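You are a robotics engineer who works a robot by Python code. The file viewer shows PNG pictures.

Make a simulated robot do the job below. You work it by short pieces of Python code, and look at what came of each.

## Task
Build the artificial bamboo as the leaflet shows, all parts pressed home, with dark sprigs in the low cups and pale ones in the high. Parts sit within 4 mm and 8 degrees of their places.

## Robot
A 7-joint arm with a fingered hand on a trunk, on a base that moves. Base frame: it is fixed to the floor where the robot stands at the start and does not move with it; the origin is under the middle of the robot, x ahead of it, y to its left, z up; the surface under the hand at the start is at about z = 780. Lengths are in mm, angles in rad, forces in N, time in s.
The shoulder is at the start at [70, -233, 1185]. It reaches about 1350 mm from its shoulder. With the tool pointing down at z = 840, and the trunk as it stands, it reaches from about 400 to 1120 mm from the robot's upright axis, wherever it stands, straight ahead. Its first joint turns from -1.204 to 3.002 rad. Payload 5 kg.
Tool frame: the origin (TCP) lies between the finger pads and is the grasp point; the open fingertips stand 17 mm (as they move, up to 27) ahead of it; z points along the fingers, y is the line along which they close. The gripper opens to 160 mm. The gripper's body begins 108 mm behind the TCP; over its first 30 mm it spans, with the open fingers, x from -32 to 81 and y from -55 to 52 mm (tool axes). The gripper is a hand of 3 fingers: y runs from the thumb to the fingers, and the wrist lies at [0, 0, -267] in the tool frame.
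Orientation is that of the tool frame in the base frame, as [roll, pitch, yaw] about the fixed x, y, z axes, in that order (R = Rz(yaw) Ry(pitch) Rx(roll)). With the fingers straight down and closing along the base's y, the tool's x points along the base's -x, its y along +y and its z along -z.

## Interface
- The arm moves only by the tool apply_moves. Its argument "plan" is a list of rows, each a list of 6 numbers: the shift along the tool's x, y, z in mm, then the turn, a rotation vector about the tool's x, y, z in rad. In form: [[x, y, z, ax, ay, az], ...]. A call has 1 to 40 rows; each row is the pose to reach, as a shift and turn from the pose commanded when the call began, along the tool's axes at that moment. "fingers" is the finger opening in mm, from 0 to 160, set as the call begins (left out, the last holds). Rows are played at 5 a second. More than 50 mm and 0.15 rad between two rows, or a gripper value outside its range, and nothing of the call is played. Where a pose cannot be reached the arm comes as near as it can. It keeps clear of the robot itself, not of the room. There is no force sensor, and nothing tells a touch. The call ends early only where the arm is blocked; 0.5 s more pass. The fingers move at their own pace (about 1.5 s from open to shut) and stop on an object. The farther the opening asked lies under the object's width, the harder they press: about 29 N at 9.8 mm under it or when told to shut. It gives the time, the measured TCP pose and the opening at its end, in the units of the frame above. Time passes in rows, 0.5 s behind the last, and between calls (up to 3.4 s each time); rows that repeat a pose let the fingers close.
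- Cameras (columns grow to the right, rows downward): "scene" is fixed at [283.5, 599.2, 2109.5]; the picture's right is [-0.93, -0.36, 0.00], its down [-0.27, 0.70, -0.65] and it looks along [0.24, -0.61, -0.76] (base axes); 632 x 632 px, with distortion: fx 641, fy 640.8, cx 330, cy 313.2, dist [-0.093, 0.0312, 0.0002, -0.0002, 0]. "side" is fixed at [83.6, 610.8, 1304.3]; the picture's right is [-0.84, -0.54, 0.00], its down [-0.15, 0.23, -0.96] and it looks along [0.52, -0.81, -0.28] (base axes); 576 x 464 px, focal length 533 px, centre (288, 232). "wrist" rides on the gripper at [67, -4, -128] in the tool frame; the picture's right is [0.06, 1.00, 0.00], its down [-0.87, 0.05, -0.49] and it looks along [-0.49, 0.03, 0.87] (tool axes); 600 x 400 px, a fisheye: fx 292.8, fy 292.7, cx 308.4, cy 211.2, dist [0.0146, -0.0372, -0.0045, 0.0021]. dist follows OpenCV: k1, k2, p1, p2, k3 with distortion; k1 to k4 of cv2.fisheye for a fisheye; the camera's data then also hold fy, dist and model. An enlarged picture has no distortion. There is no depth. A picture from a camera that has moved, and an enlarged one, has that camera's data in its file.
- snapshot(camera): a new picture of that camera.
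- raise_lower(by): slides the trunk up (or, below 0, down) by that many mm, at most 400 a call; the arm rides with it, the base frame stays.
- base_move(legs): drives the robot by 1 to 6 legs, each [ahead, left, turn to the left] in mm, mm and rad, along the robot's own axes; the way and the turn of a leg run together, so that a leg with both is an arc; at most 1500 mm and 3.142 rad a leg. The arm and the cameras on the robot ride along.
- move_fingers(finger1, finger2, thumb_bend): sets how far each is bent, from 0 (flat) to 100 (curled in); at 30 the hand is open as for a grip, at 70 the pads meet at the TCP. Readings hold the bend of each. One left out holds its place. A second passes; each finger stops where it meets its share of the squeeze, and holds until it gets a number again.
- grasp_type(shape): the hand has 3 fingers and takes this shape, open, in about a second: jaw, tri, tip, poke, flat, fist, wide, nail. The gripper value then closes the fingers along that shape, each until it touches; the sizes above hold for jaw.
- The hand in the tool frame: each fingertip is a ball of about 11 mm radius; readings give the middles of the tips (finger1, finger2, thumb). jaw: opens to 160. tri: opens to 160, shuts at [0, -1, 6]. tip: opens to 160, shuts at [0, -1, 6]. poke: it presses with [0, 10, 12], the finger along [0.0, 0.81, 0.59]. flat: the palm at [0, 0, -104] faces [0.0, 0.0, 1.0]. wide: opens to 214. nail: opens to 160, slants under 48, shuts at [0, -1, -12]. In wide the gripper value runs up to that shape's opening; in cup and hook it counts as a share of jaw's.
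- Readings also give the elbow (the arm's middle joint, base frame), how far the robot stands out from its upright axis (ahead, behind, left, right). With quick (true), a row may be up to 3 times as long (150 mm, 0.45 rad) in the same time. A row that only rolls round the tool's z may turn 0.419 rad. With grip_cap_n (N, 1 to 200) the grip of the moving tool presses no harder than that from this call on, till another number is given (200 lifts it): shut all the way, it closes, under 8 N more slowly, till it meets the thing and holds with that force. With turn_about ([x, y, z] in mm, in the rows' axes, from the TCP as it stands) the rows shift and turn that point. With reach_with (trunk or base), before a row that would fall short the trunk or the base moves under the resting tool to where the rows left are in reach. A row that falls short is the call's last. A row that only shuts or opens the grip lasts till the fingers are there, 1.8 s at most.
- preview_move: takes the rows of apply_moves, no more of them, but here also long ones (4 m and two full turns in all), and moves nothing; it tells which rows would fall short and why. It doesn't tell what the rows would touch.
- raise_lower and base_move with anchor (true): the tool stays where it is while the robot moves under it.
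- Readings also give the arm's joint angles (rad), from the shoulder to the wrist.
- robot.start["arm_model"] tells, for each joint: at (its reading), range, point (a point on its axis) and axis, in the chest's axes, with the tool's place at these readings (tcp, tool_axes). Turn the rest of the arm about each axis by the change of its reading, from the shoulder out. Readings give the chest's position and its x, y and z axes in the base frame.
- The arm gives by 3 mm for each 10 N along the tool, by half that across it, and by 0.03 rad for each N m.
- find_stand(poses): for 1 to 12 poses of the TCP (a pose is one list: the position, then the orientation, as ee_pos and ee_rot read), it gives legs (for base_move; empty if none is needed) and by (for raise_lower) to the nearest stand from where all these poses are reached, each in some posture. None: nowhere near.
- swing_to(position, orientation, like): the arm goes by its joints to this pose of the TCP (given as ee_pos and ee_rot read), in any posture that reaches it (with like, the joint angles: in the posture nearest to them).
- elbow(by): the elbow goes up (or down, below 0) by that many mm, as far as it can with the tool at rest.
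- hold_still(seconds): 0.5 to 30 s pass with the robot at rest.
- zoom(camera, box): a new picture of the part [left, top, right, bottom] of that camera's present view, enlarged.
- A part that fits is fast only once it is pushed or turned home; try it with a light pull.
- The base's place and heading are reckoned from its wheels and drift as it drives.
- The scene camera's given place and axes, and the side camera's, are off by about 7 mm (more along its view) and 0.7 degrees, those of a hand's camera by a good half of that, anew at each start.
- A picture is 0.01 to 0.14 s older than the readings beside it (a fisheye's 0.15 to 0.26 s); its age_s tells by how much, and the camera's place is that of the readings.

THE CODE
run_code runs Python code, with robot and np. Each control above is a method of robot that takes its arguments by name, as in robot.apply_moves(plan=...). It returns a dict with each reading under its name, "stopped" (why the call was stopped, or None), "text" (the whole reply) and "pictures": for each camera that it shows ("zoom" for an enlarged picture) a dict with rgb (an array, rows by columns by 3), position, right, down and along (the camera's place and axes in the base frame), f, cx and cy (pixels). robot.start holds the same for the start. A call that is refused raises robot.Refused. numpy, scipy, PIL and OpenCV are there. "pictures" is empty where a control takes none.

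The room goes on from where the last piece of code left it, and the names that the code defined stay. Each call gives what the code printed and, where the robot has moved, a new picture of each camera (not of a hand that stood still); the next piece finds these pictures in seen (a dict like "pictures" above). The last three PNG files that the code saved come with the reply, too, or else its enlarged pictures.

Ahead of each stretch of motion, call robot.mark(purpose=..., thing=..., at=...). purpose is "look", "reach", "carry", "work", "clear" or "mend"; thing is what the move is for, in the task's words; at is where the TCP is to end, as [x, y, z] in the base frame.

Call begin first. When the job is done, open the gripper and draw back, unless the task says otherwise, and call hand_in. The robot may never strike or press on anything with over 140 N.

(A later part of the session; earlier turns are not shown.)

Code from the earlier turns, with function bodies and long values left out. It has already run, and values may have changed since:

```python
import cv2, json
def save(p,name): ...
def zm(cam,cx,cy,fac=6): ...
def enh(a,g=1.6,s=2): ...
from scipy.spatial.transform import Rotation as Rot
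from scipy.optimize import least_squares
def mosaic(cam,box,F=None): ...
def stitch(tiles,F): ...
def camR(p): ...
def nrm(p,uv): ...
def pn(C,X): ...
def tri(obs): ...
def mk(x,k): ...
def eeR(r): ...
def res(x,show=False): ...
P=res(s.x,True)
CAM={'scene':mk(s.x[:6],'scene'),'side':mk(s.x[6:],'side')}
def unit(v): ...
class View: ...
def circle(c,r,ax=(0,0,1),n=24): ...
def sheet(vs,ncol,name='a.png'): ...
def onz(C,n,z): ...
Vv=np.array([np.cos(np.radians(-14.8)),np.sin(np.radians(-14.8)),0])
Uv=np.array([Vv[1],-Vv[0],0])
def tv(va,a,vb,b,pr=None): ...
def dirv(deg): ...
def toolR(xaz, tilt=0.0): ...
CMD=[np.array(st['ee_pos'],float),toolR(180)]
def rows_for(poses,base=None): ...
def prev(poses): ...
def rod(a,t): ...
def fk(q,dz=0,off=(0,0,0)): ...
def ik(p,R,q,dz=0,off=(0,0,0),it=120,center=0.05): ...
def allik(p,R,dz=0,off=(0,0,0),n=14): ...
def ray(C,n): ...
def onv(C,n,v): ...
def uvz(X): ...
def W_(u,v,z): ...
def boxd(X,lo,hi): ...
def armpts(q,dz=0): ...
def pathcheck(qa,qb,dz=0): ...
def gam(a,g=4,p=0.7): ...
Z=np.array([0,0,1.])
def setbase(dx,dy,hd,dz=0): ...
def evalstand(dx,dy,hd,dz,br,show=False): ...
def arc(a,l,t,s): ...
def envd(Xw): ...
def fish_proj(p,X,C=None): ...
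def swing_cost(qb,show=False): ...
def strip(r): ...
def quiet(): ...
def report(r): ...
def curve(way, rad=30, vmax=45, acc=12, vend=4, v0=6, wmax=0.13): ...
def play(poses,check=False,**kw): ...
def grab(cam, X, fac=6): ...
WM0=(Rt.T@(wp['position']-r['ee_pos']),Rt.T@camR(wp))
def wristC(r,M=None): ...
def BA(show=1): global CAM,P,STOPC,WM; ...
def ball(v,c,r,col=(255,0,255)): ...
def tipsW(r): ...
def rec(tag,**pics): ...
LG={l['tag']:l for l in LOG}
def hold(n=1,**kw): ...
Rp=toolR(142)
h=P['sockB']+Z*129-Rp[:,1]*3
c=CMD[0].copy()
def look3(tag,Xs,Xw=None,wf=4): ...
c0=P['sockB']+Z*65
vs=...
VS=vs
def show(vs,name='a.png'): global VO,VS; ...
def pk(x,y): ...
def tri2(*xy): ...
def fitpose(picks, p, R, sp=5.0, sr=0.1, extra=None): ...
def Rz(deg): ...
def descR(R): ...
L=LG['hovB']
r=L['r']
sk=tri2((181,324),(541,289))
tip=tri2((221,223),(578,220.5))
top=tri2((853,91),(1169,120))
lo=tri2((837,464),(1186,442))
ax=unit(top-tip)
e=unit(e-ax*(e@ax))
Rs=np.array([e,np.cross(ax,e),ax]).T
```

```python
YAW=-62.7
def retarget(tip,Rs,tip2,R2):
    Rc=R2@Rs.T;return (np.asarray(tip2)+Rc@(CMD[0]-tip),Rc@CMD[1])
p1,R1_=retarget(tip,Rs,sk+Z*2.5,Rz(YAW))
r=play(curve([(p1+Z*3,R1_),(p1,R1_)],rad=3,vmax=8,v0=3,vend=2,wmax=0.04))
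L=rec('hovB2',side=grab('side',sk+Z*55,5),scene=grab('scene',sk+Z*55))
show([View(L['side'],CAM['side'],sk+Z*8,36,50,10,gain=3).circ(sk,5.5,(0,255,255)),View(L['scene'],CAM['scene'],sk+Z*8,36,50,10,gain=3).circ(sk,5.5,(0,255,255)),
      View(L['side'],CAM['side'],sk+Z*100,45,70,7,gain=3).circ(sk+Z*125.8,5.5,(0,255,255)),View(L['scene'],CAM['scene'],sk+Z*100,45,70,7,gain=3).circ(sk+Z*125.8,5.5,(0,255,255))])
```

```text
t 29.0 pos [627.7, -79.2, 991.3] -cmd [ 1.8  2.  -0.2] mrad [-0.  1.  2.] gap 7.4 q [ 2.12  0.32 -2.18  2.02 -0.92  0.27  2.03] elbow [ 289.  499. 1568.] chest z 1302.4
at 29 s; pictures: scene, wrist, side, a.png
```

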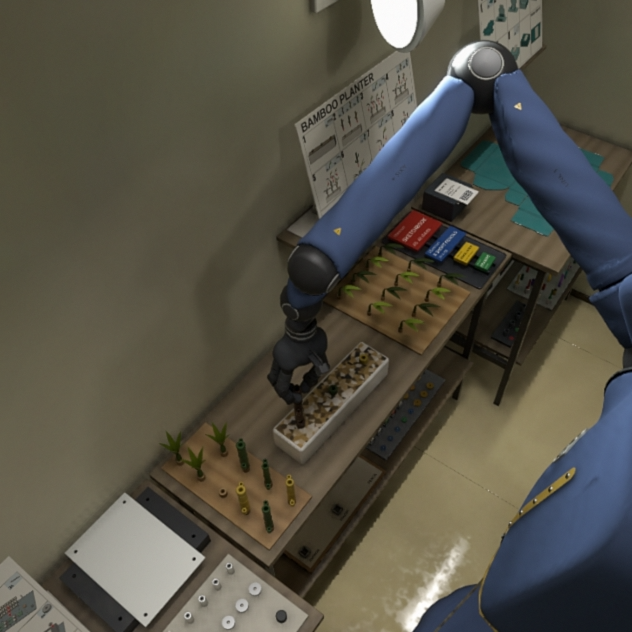

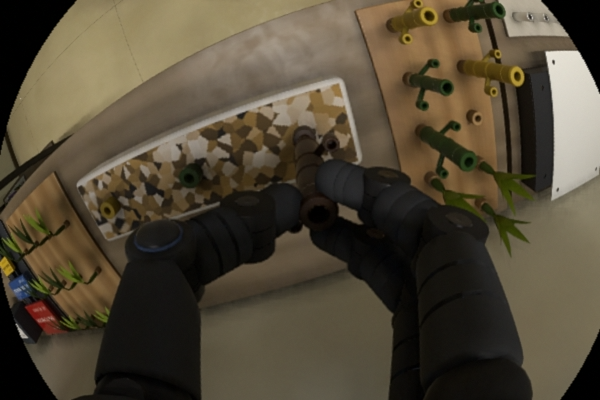

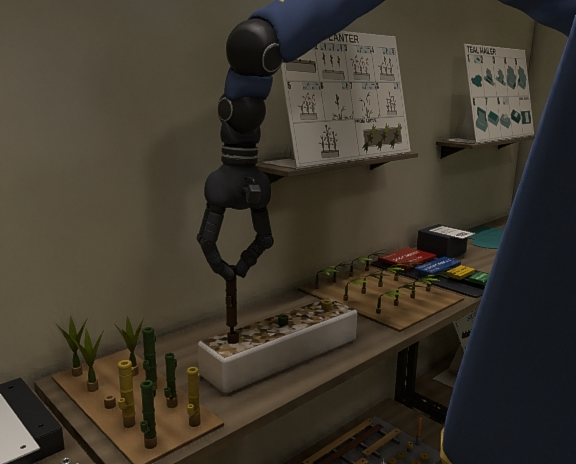

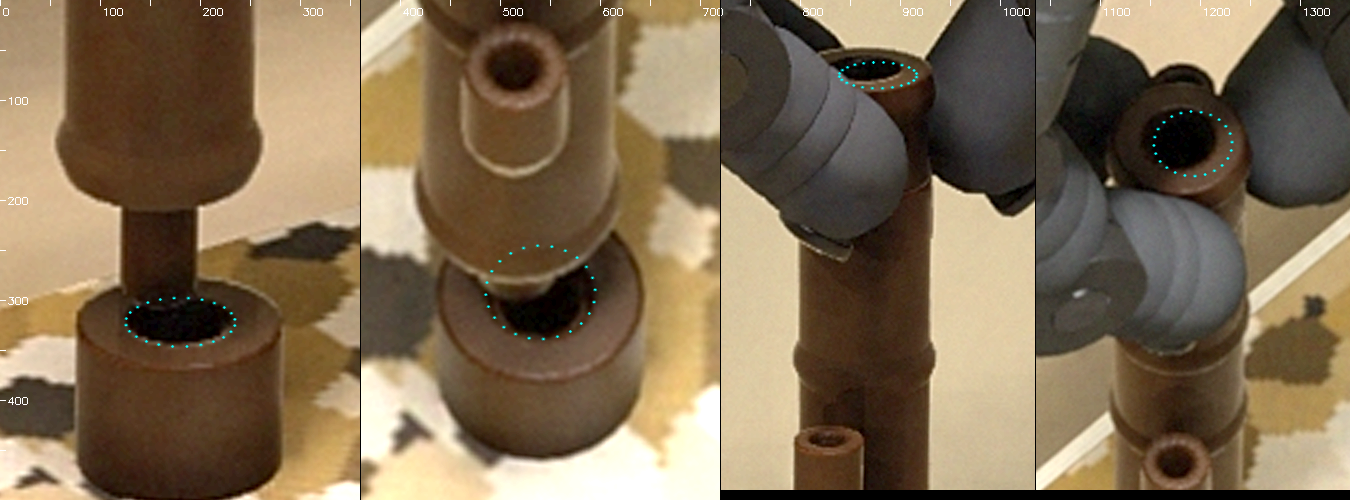

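```python
s=robot.snapshot(camera='wrist');print({k:v for k,v in s.items() if k!='pictures'})
def teeFromW(p):
    R=camR(p)@WM0[1].T;return p['position']-R@WM0[0],R
def cmpw(p,cmd,nm):
    a,R=teeFromW(p);print(nm,(a-cmd[0]).round(2),(Rot.from_matrix(R@cmd[1].T).as_rotvec()*1000).round(1))
cmpw(s['pictures']['wrist'],CMD,'now');cmpw(seen['wrist'],CMD,'seen')
for t in ('preB','gripB','hovB'): cmpw(LG[t]['wrist'],LG[t]['cmd'],t);print('    reading',np.array(LG[t]['r']['ee_pos'])-LG[t]['cmd'][0])
L=rec('hovB2',side=grab('side',sk+Z*55,5),scene=grab('scene',sk+Z*55))
show([View(L['side'],CAM['side'],sk+Z*8,36,40,10,gain=3).circ(sk,5.5,(0,255,255)),View(L['scene'],CAM['scene'],sk+Z*8,36,40,10,gain=3).circ(sk,5.5,(0,255,255))])
```

```text
{'stopped': None, 'text': 'taken', 'taken': ''}
now [-0.55  0.52 -0.52] [-0.9 -0.8  2.2]
seen [-0.55  0.52 -0.52] [-0.9 -0.8  2.2]
preB [0.  0.2 0.4] [-1.9  0.1 -0.7]
    reading [0.  0.2 0.4]
gripB [-0.28  0.75 -0.97] [-2.1 -1.6  2. ]
    reading [-1.19  0.52  0.33]
hovB [-0.26 -0.88 -0.07] [-4.9  2.   4.2]
    reading [-1.48 -0.5  -1.69]
at 29 s; pictures: a.png
```

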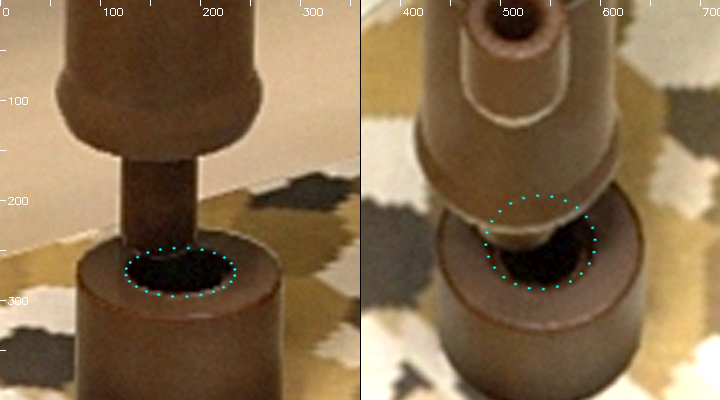

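```python
tip=tri2((159.5,244.5),(517,224.5));print(tip-sk)
d=sk-tip
robot.mark(purpose='work',thing='brown stem',at=[float(x) for x in CMD[0]+d-Z*14])
c=CMD[0].copy();R=CMD[1];dl=d*[1,1,0]
r=play([(c+dl*0.7-Z*0.3,R),(c+dl-Z*1.2,R),(c+d-Z*0.5,R),(c+d-Z*3,R),(c+d-Z*5.5,R),(c+d-Z*8,R)])
L=rec('inB',side=grab('side',sk+Z*55,5),scene=grab('scene',sk+Z*55))
def stemviews(L,sk,Ln):
    show([View(L['side'],CAM['side'],sk+Z*4,36,40,10,gain=3).circ(sk,5.5,(0,255,255)),View(L['scene'],CAM['scene'],sk+Z*4,36,40,10,gain=3).circ(sk,5.5,(0,255,255)),
      View(L['side'],CAM['side'],sk+Z*(Ln-22),45,70,6,gain=3).circ(sk+Z*Ln,5.5,(0,255,255)),View(L['scene'],CAM['scene'],sk+Z*(Ln-22),45,70,6,gain=3).circ(sk+Z*Ln,5.5,(0,255,255))])
stemviews(L,sk,115.3)
```

```text
tri [632.02 -75.72 873.19] res mm [0.06, 0.06]
[2.22 0.61 2.57]
t 30.5 pos [624.2, -82.7, 979.1] -cmd [ 0.5 -0.9 -1.9] mrad [2. 0. 0.] gap 7.4 q [ 2.1   0.32 -2.19  2.02 -0.92  0.25  2.03] elbow [ 296.  502. 1560.] chest z 1302.4
at 31 s; pictures: scene, wrist, side, a.png
```

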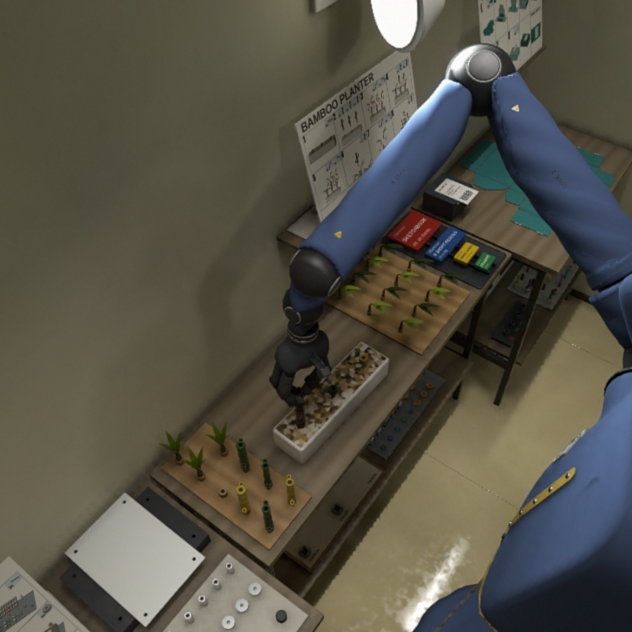

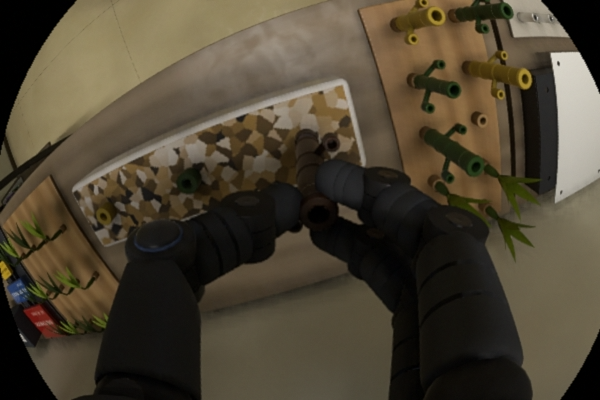

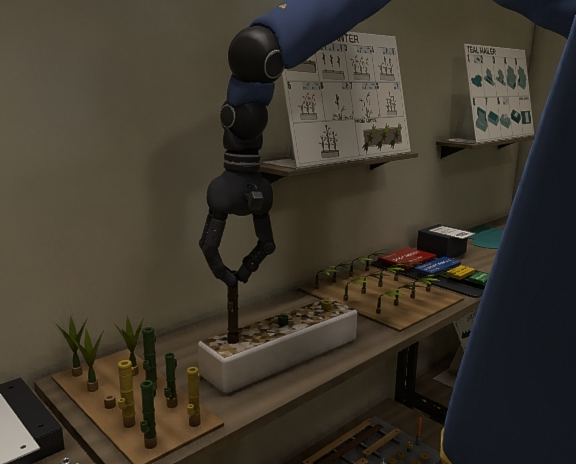

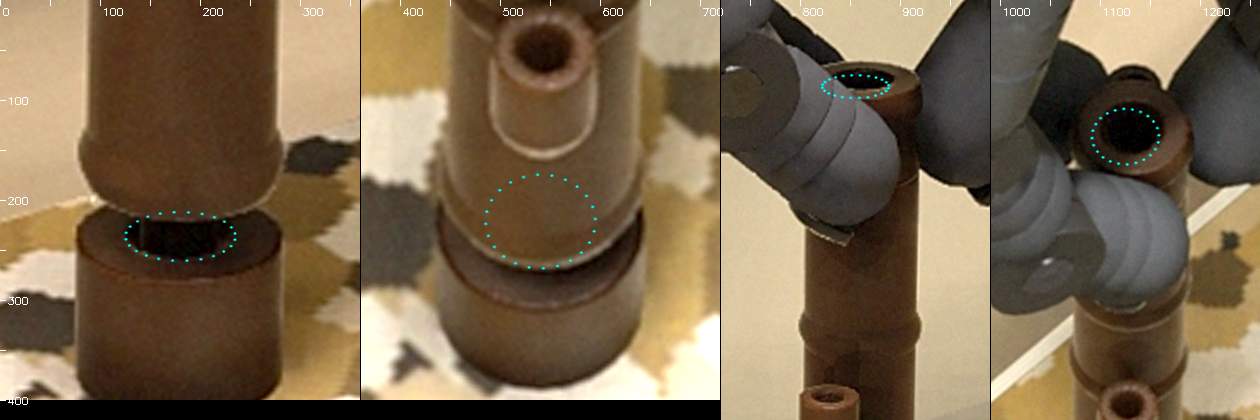

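```python
c=CMD[0].copy();R=CMD[1];dl=np.array([0.9,0.4,0])
r=play([(c+dl*.5-Z*2.5,R),(c+dl-Z*5,R),(c+dl-Z*7,R),(c+dl-Z*9,R),(c+dl-Z*10.3,R)]);print(r['fingertips'])
L=rec('prB',side=grab('side',sk+Z*55,5),scene=grab('scene',sk+Z*55))
stemviews(L,sk,110.8)
```

```text
t 31.7 pos [625.1, -81.4, 972.5] -cmd [ 0.5 -0.   1.8] mrad [ 2. -1.  1.] gap 7.5 q [ 2.09  0.32 -2.19  2.02 -0.91  0.23  2.02] elbow [ 295.  509. 1557.] chest z 1302.7 
[[14.8, 14.6, 5.1], [-15.1, 13.7, 5.1], [-0.1, -11.0, 3.8]]
at 32 s; pictures: scene, wrist, side, a.png
```

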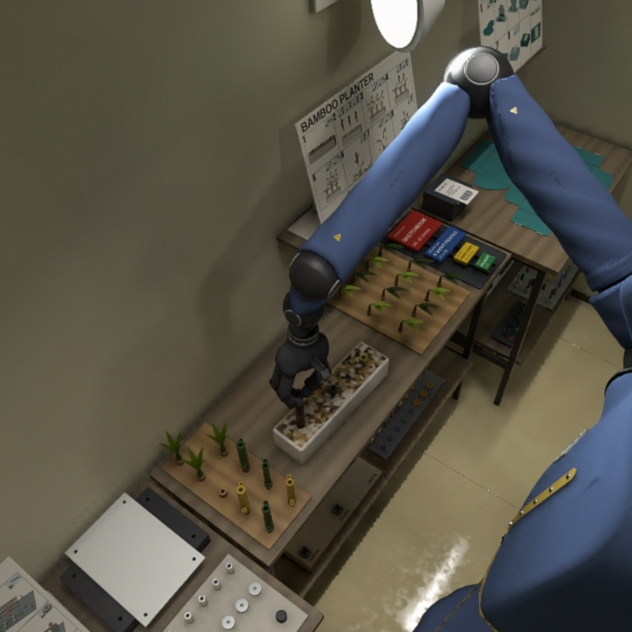

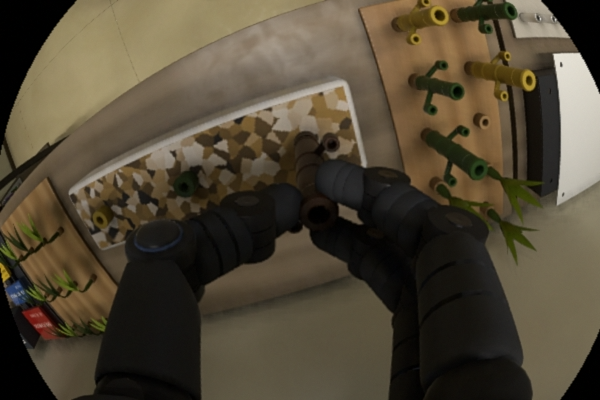

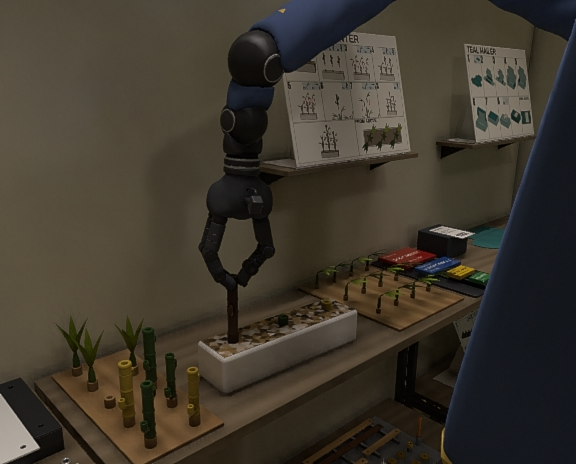

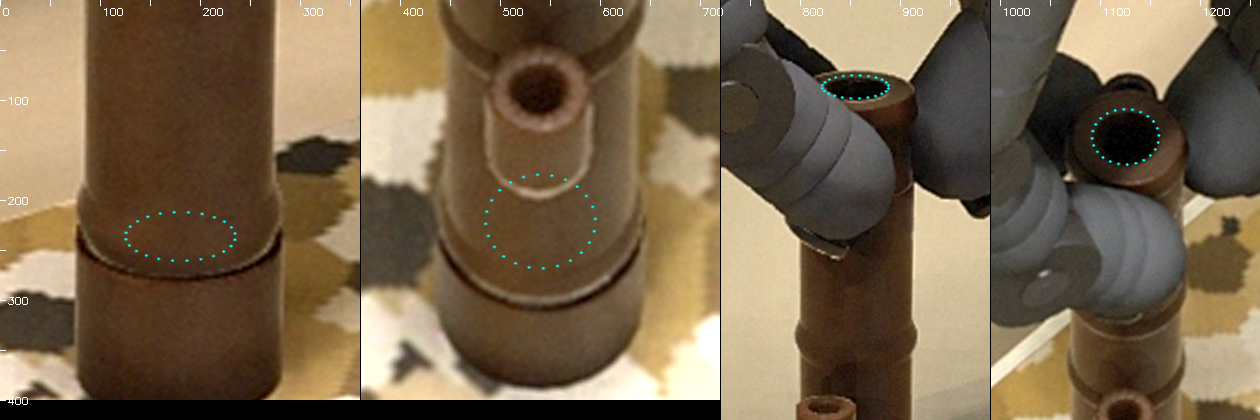

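```python
c=CMD[0].copy();R=CMD[1]
r=play([(c+Z*3,R),(c+Z*5.5,R),(c+Z*7,R)]);print(r['fingertips'])
L=rec('puB',side=grab('side',sk+Z*55,5),scene=grab('scene',sk+Z*55))
stemviews(L,sk,110.8)
```

```text
t 32.6 pos [624.6, -81.3, 975.9] -cmd [ 0.   0.1 -1.8] mrad [2. 2. 1.] gap 7.2 q [ 2.1   0.31 -2.2   2.02 -0.91  0.24  2.03] elbow [ 292.  506. 1558.] chest z 1304.2 
[[14.8, 14.6, 5.1], [-15.1, 13.7, 5.1], [-0.1, -11.0, 3.8]]
at 33 s; pictures: scene, wrist, side, a.png
```

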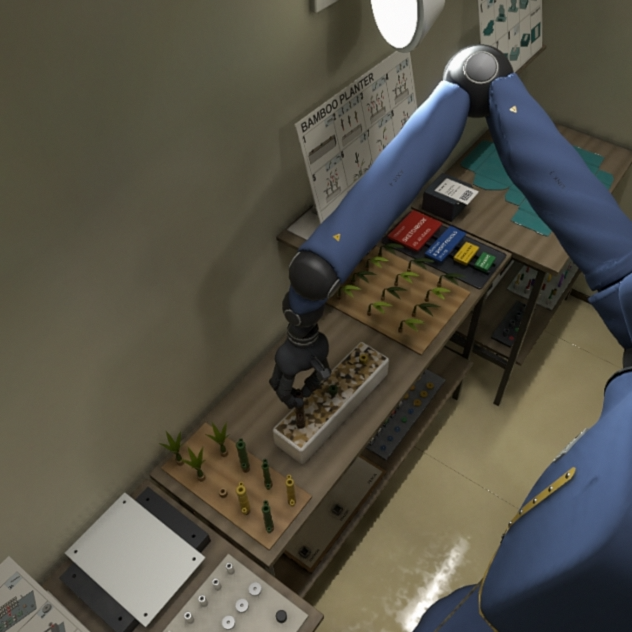

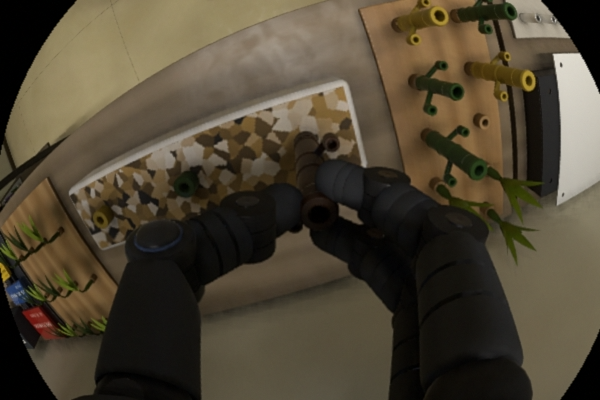

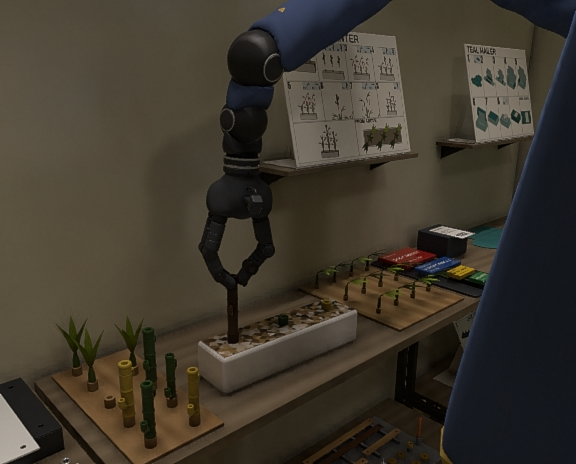

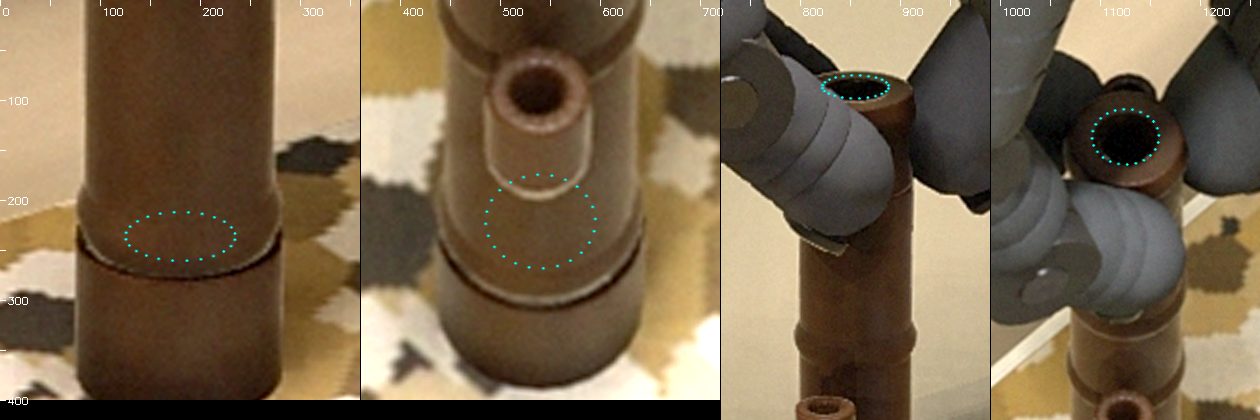

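```python
RHS=Rz(-YAW)@CMD[1]   # hand orientation relative to a stem whose high cup points along +x
print('top in tool',CMD[1].T@(sk+Z*110.8-(CMD[0]-Z*2.3)),RHS)
SOCK={'B':sk.copy()};TOP={'B1':sk+Z*110.8}
def stemyaw(k): d=P[k]-P[k+'l'];return np.degrees(np.arctan2(d[1],d[0]))
print([(k,round(stemyaw(k),1)) for k in('B1','G1','Y1','G2','Y2','G3')])
def release(opening,up=32,thing=''):
    c=CMD[0].copy();R=CMD[1];robot.mark(purpose='clear',thing=thing,at=[float(x) for x in c+Z*up])
Rg=Rz(-59.7)@RHS;g=P['G1']-Rg@np.array([0,2.5,-5.])
c=CMD[0].copy();R=CMD[1]
robot.mark(purpose='reach',thing='long green stem',at=[float(x) for x in g])
path=[(c,R)]+curve([(c+Z*45,R),(np.r_[g[:2],975],Rg),(g,Rg)],rad=[22,40],v0=3,vend=3)
play(path,check=True,fingers=45)
r=hold(1,fingers=0,grip_cap_n=16);print(r['fingertips'],r['bend'])
Rp=Rz(YAW)@RHS;LEN={'B1':110.8}
for k in('G1','Y1','G2','Y2','G3'): LEN[k]=110.8+P[k][2]-P['B1'][2]
print(LEN)
skG=P['sockG']+(sk-P['sockB'])*[0,0,1]
h=skG+Z*(LEN['G1']+12.5+5)-Rp@np.array([0,5,-5.])
robot.mark(purpose='carry',thing='long green stem',at=[float(x) for x in h-Z*18])
c=CMD[0].copy()
# round the brown stem on the wall side
mid=SOCK['B']+Vv*85;zc=h[2]+22
way=[(c+Z*22,Rg),(np.r_[c[:2],zc],Rg),(np.r_[(mid+Uv*-25)[:2],zc],Rp),(np.r_[(mid+Uv*45)[:2],zc],Rp),(np.r_[h[:2],zc],Rp),(h,Rp)]
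pp=curve(way,rad=[0,45,35,35,16],v0=4,vend=3)
print('closest to brown',min(np.linalg.norm((p-SOCK['B'])[:2]) for p,_ in pp),len(pp))
r=play(pp,check=True)
def stemlook(tag,sk,Ln,gap):
    L=rec(tag,side=grab('side',sk+Z*(Ln/2),5.5),scene=grab('scene',sk+Z*Ln/2));t=sk+Z*(Ln+gap)
    show([View(L['side'],CAM['side'],sk+Z*6,32,44,10,gain=3).circ(sk,5.5,(0,255,255)),View(L['scene'],CAM['scene'],sk+Z*6,32,44,10,gain=3).circ(sk,5.5,(0,255,255)),
      View(L['side'],CAM['side'],t-Z*26,40,73,6,gain=3).circ(t,5.5,(0,255,255)),View(L['scene'],CAM['scene'],t-Z*26,40,73,6,gain=3).circ(t,5.5,(0,255,255))])
stemlook('hovG1',skG,LEN['G1'],17.5)
```

```text
top in tool [-1.08  7.57 -5.59] [[-0.9  -0.43 -0.03]
 [-0.43  0.9   0.06]
 [ 0.    0.06 -1.  ]]
[('B1', np.float64(-59.4)), ('G1', np.float64(-59.1)), ('Y1', np.float64(-60.5)), ('G2', np.float64(-58.6)), ('Y2', np.float64(-59.5)), ('G3', np.float64(-59.3))]
t 36.9 pos [714.9, 40.5, 897.4] -cmd [-0.   0.7 -0.6] mrad [-0. -3. -1.] gap 45.8 q [ 1.94  0.05 -2.19  1.71 -0.88  0.25  1.99] elbow [ 145.  557. 1488.] chest z 1306.6 
t 39.1 pos [714.9, 40.4, 897.4] -cmd [-0.   0.6 -0.6] mrad [-0. -3. -1.] gap 8.1 q [ 1.94  0.05 -2.19  1.71 -0.88  0.25  1.99] elbow [ 145.  557. 1488.] chest z 1306.6 
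[[15.2, 17.2, 5.6], [-15.2, 15.2, 6.3], [-0.6, -12.1, 4.0]] [67.0, 68.0, 69.0]
{'B1': 110.8, 'G1': np.float64(97.0006879606442), 'Y1': np.float64(90.68867729654892), 'G2': np.float64(86.39090215914007), 'Y2': np.float64(78.7008057574983), 'G3': np.float64(76.54862355709292)}
closest to brown 84.77650727771436 16
t 42.8 pos [591.7, -188.7, 978.4] -cmd [-0.3  0.5 -1.3] mrad [3. 2. 2.] gap 6.9 q [ 2.08  0.55 -2.17  2.09 -1.02  0.2   1.87] elbow [ 412.  468. 1525.] chest z 1304.8
at 43 s; pictures: scene, wrist, side, a.png
```

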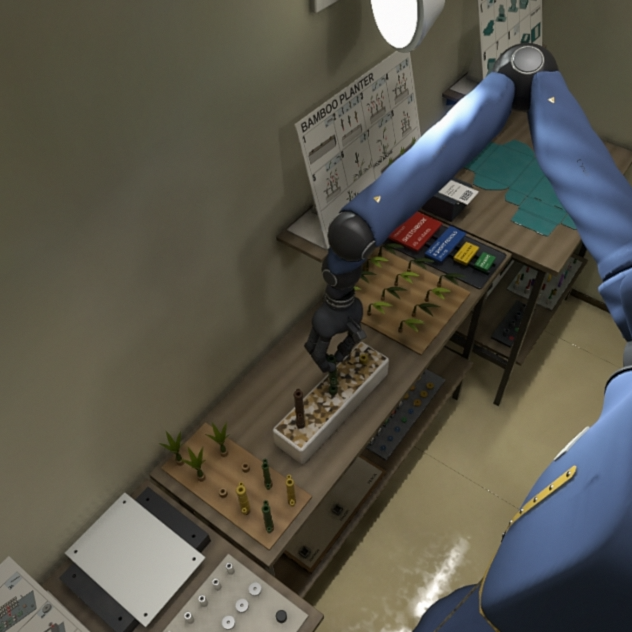

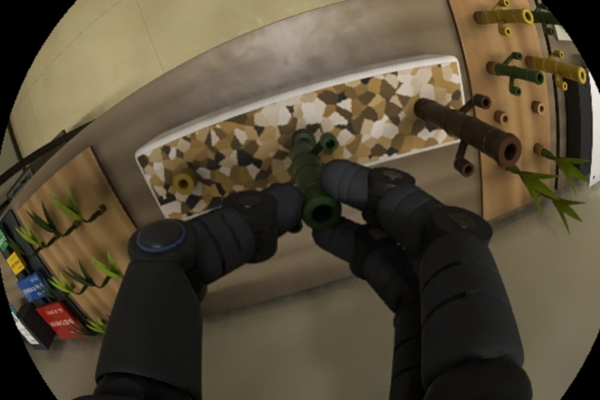

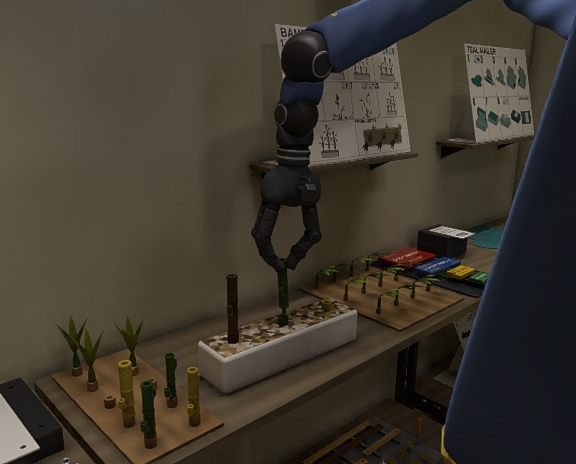

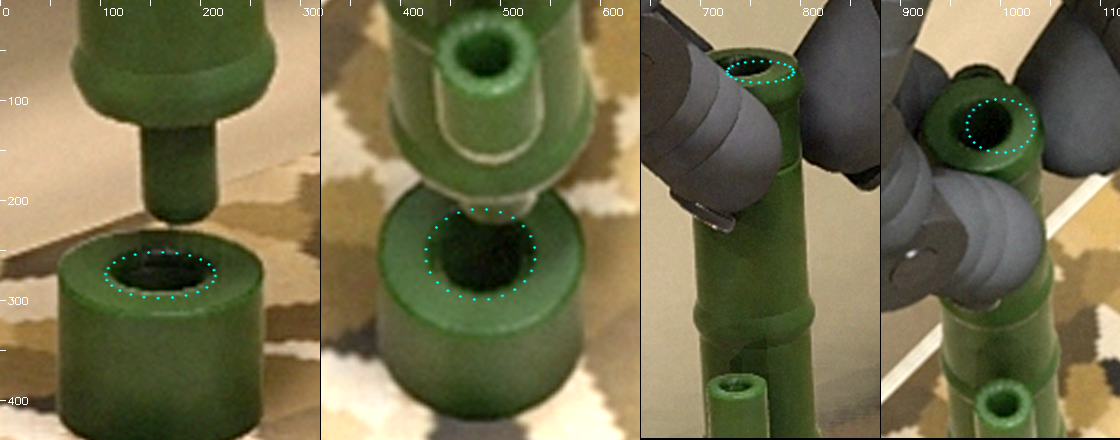

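```python
def stempose(tip,top,lo):
    ax=unit(top-tip);e=-(lo-top);e=unit(e-ax*(e@ax));Rs=np.array([e,np.cross(ax,e),ax]).T
    print('   length',round(np.linalg.norm(top-tip),1),descR(Rs));return Rs
def blendR(Ra,Rb,t): return Rot.from_rotvec(Rot.from_matrix(Rb@Ra.T).as_rotvec()*t).as_matrix()@Ra
def enter(tip,Rs,sk,R2,depth,fr=1.0):
    h0=tip[2]-sk[2];dl=(sk-tip)*[1,1,0];poses=[]
    zs=[(h0*0.75+0.4,0.6,0),(min(h0*0.4+0.6,h0),1,0),(0.6,1,0)]
    n=max(1,int(round((depth+0.6)/2.3)));zs+=[(0.6-(depth+0.6)*(i+1)/n,1,fr*i/max(1,n-1)) for i in range(n)]
    for z,a,b in zs: poses.append(retarget(tip,Rs,np.r_[(tip+dl*a)[:2],sk[2]+z],blendR(Rs,R2,b)))
    return poses
sk=tri2((160.5,274),(481,252.5));tip=tri2((180,211),(499,198));top=tri2((745,66),(983,127));lo=tri2((736,385),(1001,404))
Rs=stempose(tip,top,lo);print(tip-sk);SOCK['G']=sk.copy()
robot.mark(purpose='work',thing='long green stem',at=[float(x) for x in CMD[0]+sk-tip-Z*16])
r=play(enter(tip,Rs,sk,Rz(YAW),7))
stemlook('inG1',sk,LEN['G1'],5.5)
```

```text
tri [ 594.86 -185.62  870.49] res mm [0.04, 0.04]
   tri [ 594.23 -188.5   876.51] res mm [0.19, 0.19]
   tri [ 596.85 -183.54  986.03] res mm [0.24, 0.24]
   tri [ 585.95 -164.22  938.22] res mm [0.15, 0.15]
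   length 109.7 yaw -65.5 tilt (x,y) deg [1.4 2.6]
[-0.63 -2.88  6.03]
t 44.4 pos [590.3, -191.3, 966.6] -cmd [-0.2 -0.1  0.2] mrad [ 0.  2. -0.] gap 6.9 q [ 2.05  0.58 -2.17  2.1  -0.98  0.17  1.8 ] elbow [ 429.  465. 1513.] chest z 1304.7
at 44 s; pictures: scene, wrist, side, a.png
```

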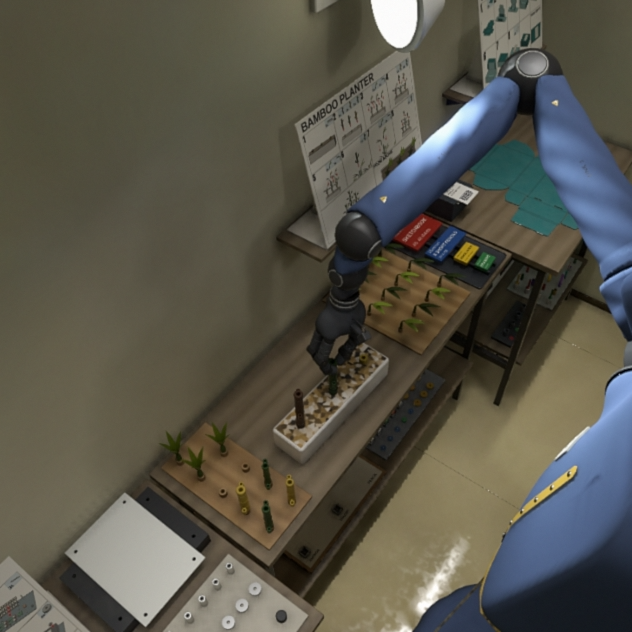

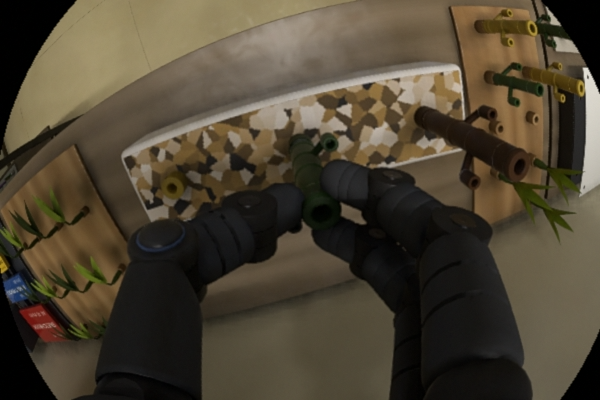

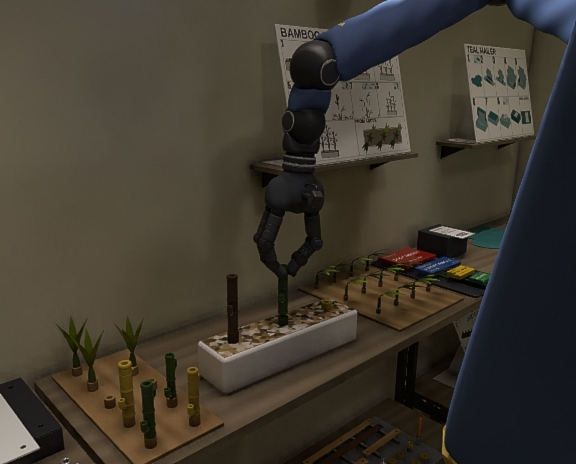

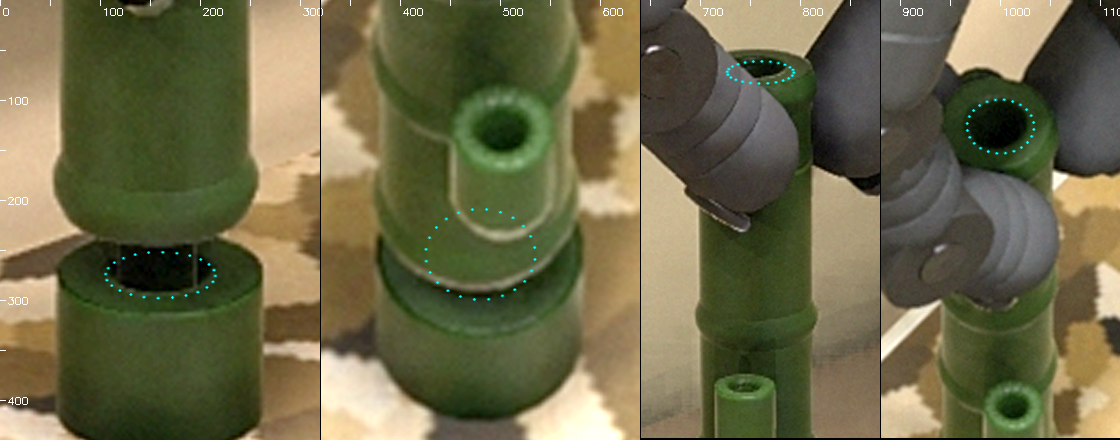

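```python
def press(gap,over=4.5,dl=(0,0,0),back=None,R2=None):
    c=CMD[0].copy();R=CMD[1];dl=np.array(dl,float);tot=gap+over;n=int(np.ceil(tot/2.3));R2=R if R2 is None else R2
    poses=[(c+dl*min(1,(i+1)/2)-Z*tot*(i+1)/n,blendR(R,R2,min(1,(i+1)/2))) for i in range(n)]
    poses+=[poses[-1],(c+dl-Z*(gap+over/2),R2),(c+dl-Z*(gap if back is None else gap-back),R2)]
    return play(poses)
r=press(6.0,back=1.0);print(r['fingertips'])
stemlook('prG1',sk,LEN['G1'],0)
```

```text
t 46.2 pos [590.1, -191.2, 959.1] -cmd [-0.4 -0.  -2.3] mrad [ 1.  4. -0.] gap 7.2 q [ 2.04  0.58 -2.18  2.09 -0.98  0.16  1.79] elbow [ 428.  465. 1505.] chest z 1304.5 
[[15.2, 17.2, 5.6], [-15.2, 15.3, 5.8], [-0.3, -11.6, 4.7]]
at 46 s; pictures: scene, wrist, side, a.png
```

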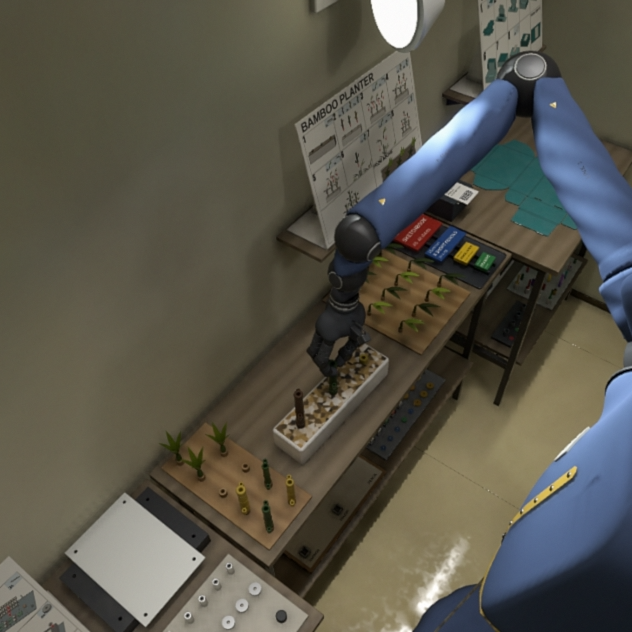

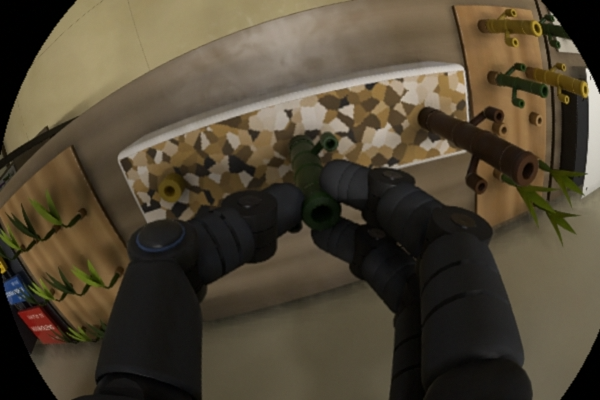

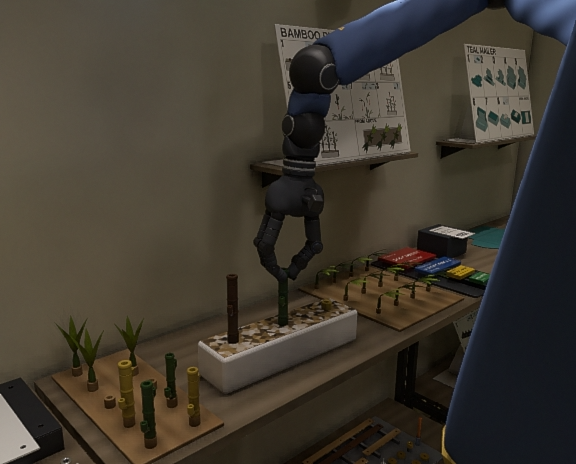

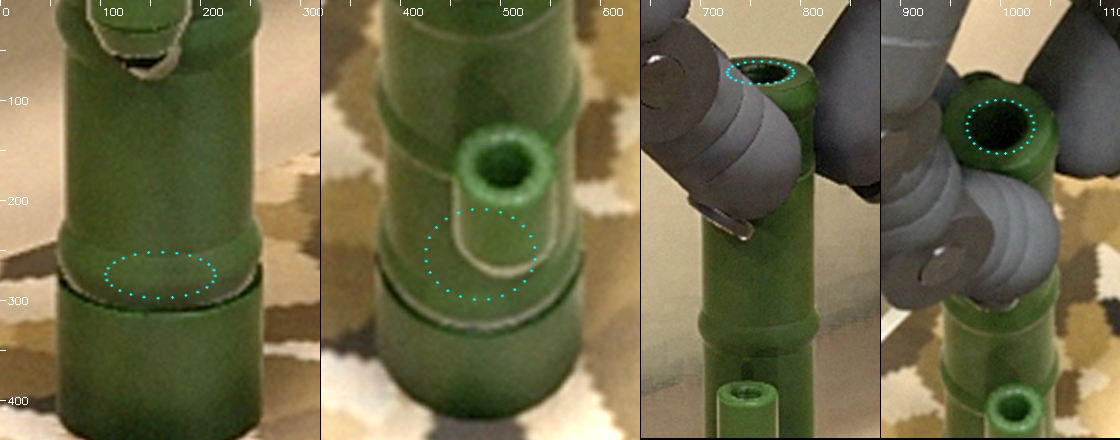

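```python
TOP['G1']=SOCK['G']+Z*LEN['G1']
RHP=Rz(-YAW)@CMD[1];OFFP=CMD[0]-Z*1.5-TOP['G1'];print(OFFP,CMD[1].T@-OFFP)
Rg=Rz(-60.2)@RHS;g=P['Y1']-Rg@np.array([0,2.5,-5.])
c=CMD[0].copy();R=CMD[1]
robot.mark(purpose='reach',thing='long yellow stem',at=[float(x) for x in g])
path=[(c,R)]+curve([(np.r_[c[:2],1022],R),(np.r_[SOCK['B'][:2]-60*Uv[:2],1020],Rg),(np.r_[g[:2],975],Rg),(g,Rg)],rad=[28,40,40],v0=3,vend=3)
play(path,check=True,fingers=45)
r=hold(1,fingers=0,grip_cap_n=16);print(r['fingertips'],r['bend'])
Rp=Rz(YAW)@RHP;skY=P['sockY']+[0,0,-0.6]
h=skY+Z*(LEN['Y1']+12.5+5)+OFFP
robot.mark(purpose='carry',thing='long yellow stem',at=[float(x) for x in h-Z*18])
c=CMD[0].copy();zc=1012
way=[(c+Z*22,Rg),(np.r_[c[:2],zc],Rg),(W_(-120,545,zc),Rp),(W_(70,545,zc-5),Rp),(np.r_[h[:2],h[2]+22],Rp),(h,Rp)]
pp=curve(way,rad=[0,45,50,35,16],v0=4,vend=3)
print('closest',[round(min(np.linalg.norm((p-SOCK[k])[:2]) for p,_ in pp)) for k in 'BG'],len(pp))
r=play(pp,check=True)
stemlook('hovY1',skY,LEN['Y1'],17.5)
```

```text
[-4.4  -5.56 -7.56] [-0.4   7.89 -6.71]
t 51.2 pos [669.8, 128.3, 893.3] -cmd [ 0.4 -1.   1.6] mrad [2. 3. 2.] gap 44.7 q [ 1.88 -0.02 -2.05  1.74 -0.98  0.19  2.1 ] elbow [ 100.  563. 1454.] chest z 1304.0 
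t 53.1 pos [669.8, 128.3, 893.8] -cmd [ 0.4 -1.   2.1] mrad [2. 3. 2.] gap 7.0 q [ 1.88 -0.02 -2.05  1.74 -0.98  0.19  2.1 ] elbow [ 102.  564. 1455.] chest z 1304.0 
[[15.1, 15.2, 6.8], [-15.4, 12.9, 6.5], [-0.2, -14.8, 4.7]] [68.0, 69.0, 68.0]
closest [83, 78] 20
t 57.5 pos [554.7, -303.4, 970.3] -cmd [-0.6 -3.1 -0.8] mrad [-1.  4. -3.] gap 6.5 q [ 2.05  0.81 -2.16  2.12 -1.1   0.17  1.59] elbow [ 534.  394. 1474.] chest z 1303.2
at 58 s; pictures: scene, wrist, side, a.png
```

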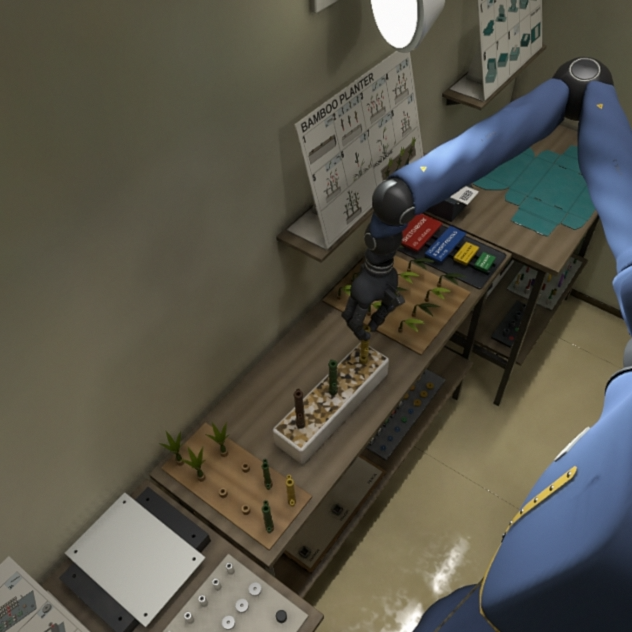

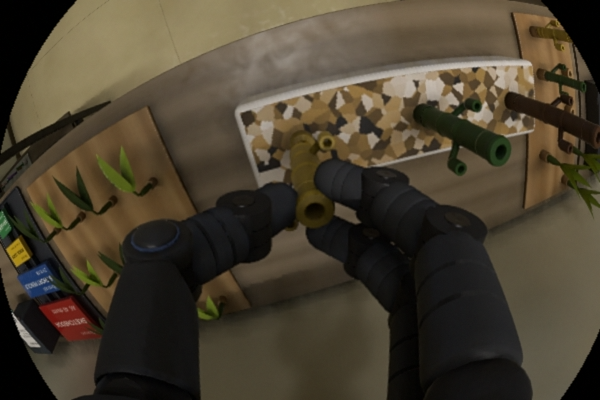

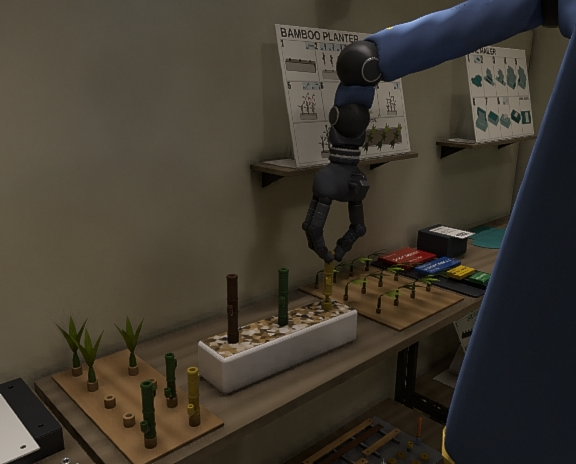

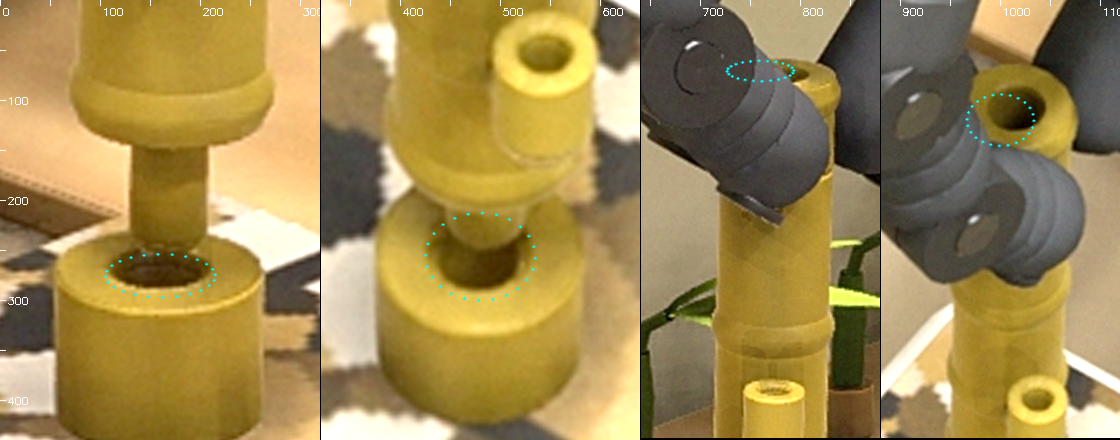

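```python
sk=tri2((159.5,272.5),(479,251));tip=tri2((169.5,240),(485,224));top=tri2((783,73),(1018,108));lo=tri2((774,390),(1036,400))
Rs=stempose(tip,top,lo);print(tip-sk);SOCK['Y']=sk.copy()
robot.mark(purpose='work',thing='long yellow stem',at=[float(x) for x in CMD[0]+sk-tip-Z*16])
r=play(enter(tip,Rs,sk,Rz(YAW),7))
stemlook('inY1',sk,LEN['Y1'],5.5)
```

```text
tri [ 560.01 -295.33  870.49] res mm [0.03, 0.03]
   tri [ 559.66 -296.58  873.61] res mm [0.08, 0.08]
   tri [ 557.89 -299.27  977.17] res mm [0.12, 0.11]
   tri [ 547.63 -276.79  930.29] res mm [0.09, 0.09]
   length 103.6 yaw -62.5 tilt (x,y) deg [-1.  -1.5]
[-0.35 -1.24  3.12]
t 59.3 pos [558.1, -298.5, 960.0] -cmd [ 0.8 -1.9 -1.1] mrad [-1. -1.  2.] gap 6.5 q [ 2.03  0.78 -2.16  2.11 -1.11  0.15  1.61] elbow [ 519.  410. 1473.] chest z 1303.2
at 59 s; pictures: scene, wrist, side, a.png
```

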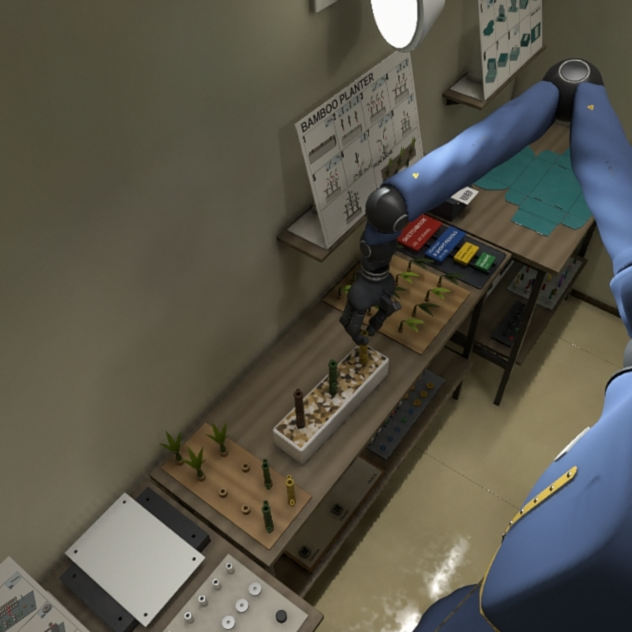

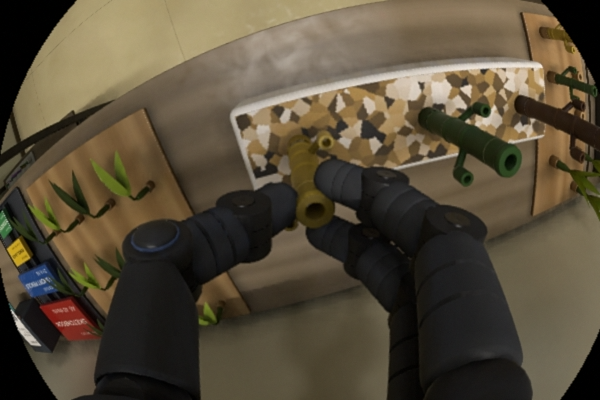

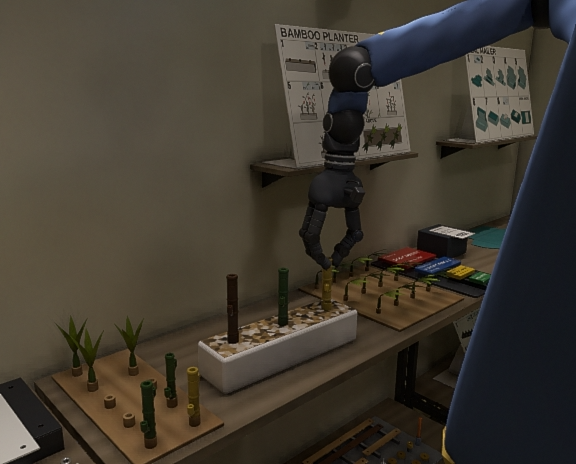

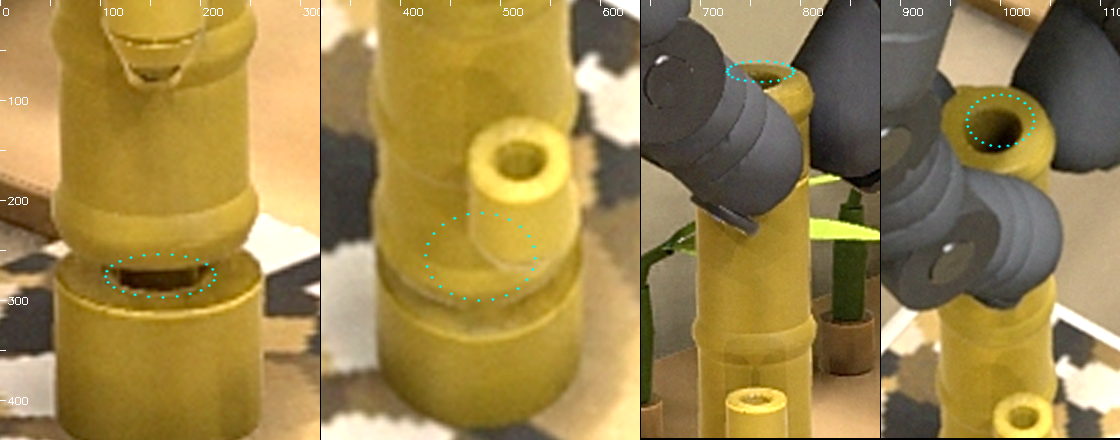

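```python
r=press(4.5,back=1.5,dl=(0.1,-0.6,0));print(r['fingertips'])
LEN['Y1']=91.0
stemlook('prY1',sk,LEN['Y1'],0)
```

```text
t 61.0 pos [557.1, -297.5, 955.5] -cmd [-0.3 -0.3 -2.6] mrad [-1.  3.  2.] gap 6.3 q [ 2.03  0.78 -2.17  2.11 -1.1   0.15  1.61] elbow [ 518.  410. 1473.] chest z 1303.5 
[[15.4, 13.9, 5.5], [-14.7, 11.6, 6.4], [0.4, -13.2, 3.7]]
at 61 s; pictures: scene, wrist, side, a.png
```

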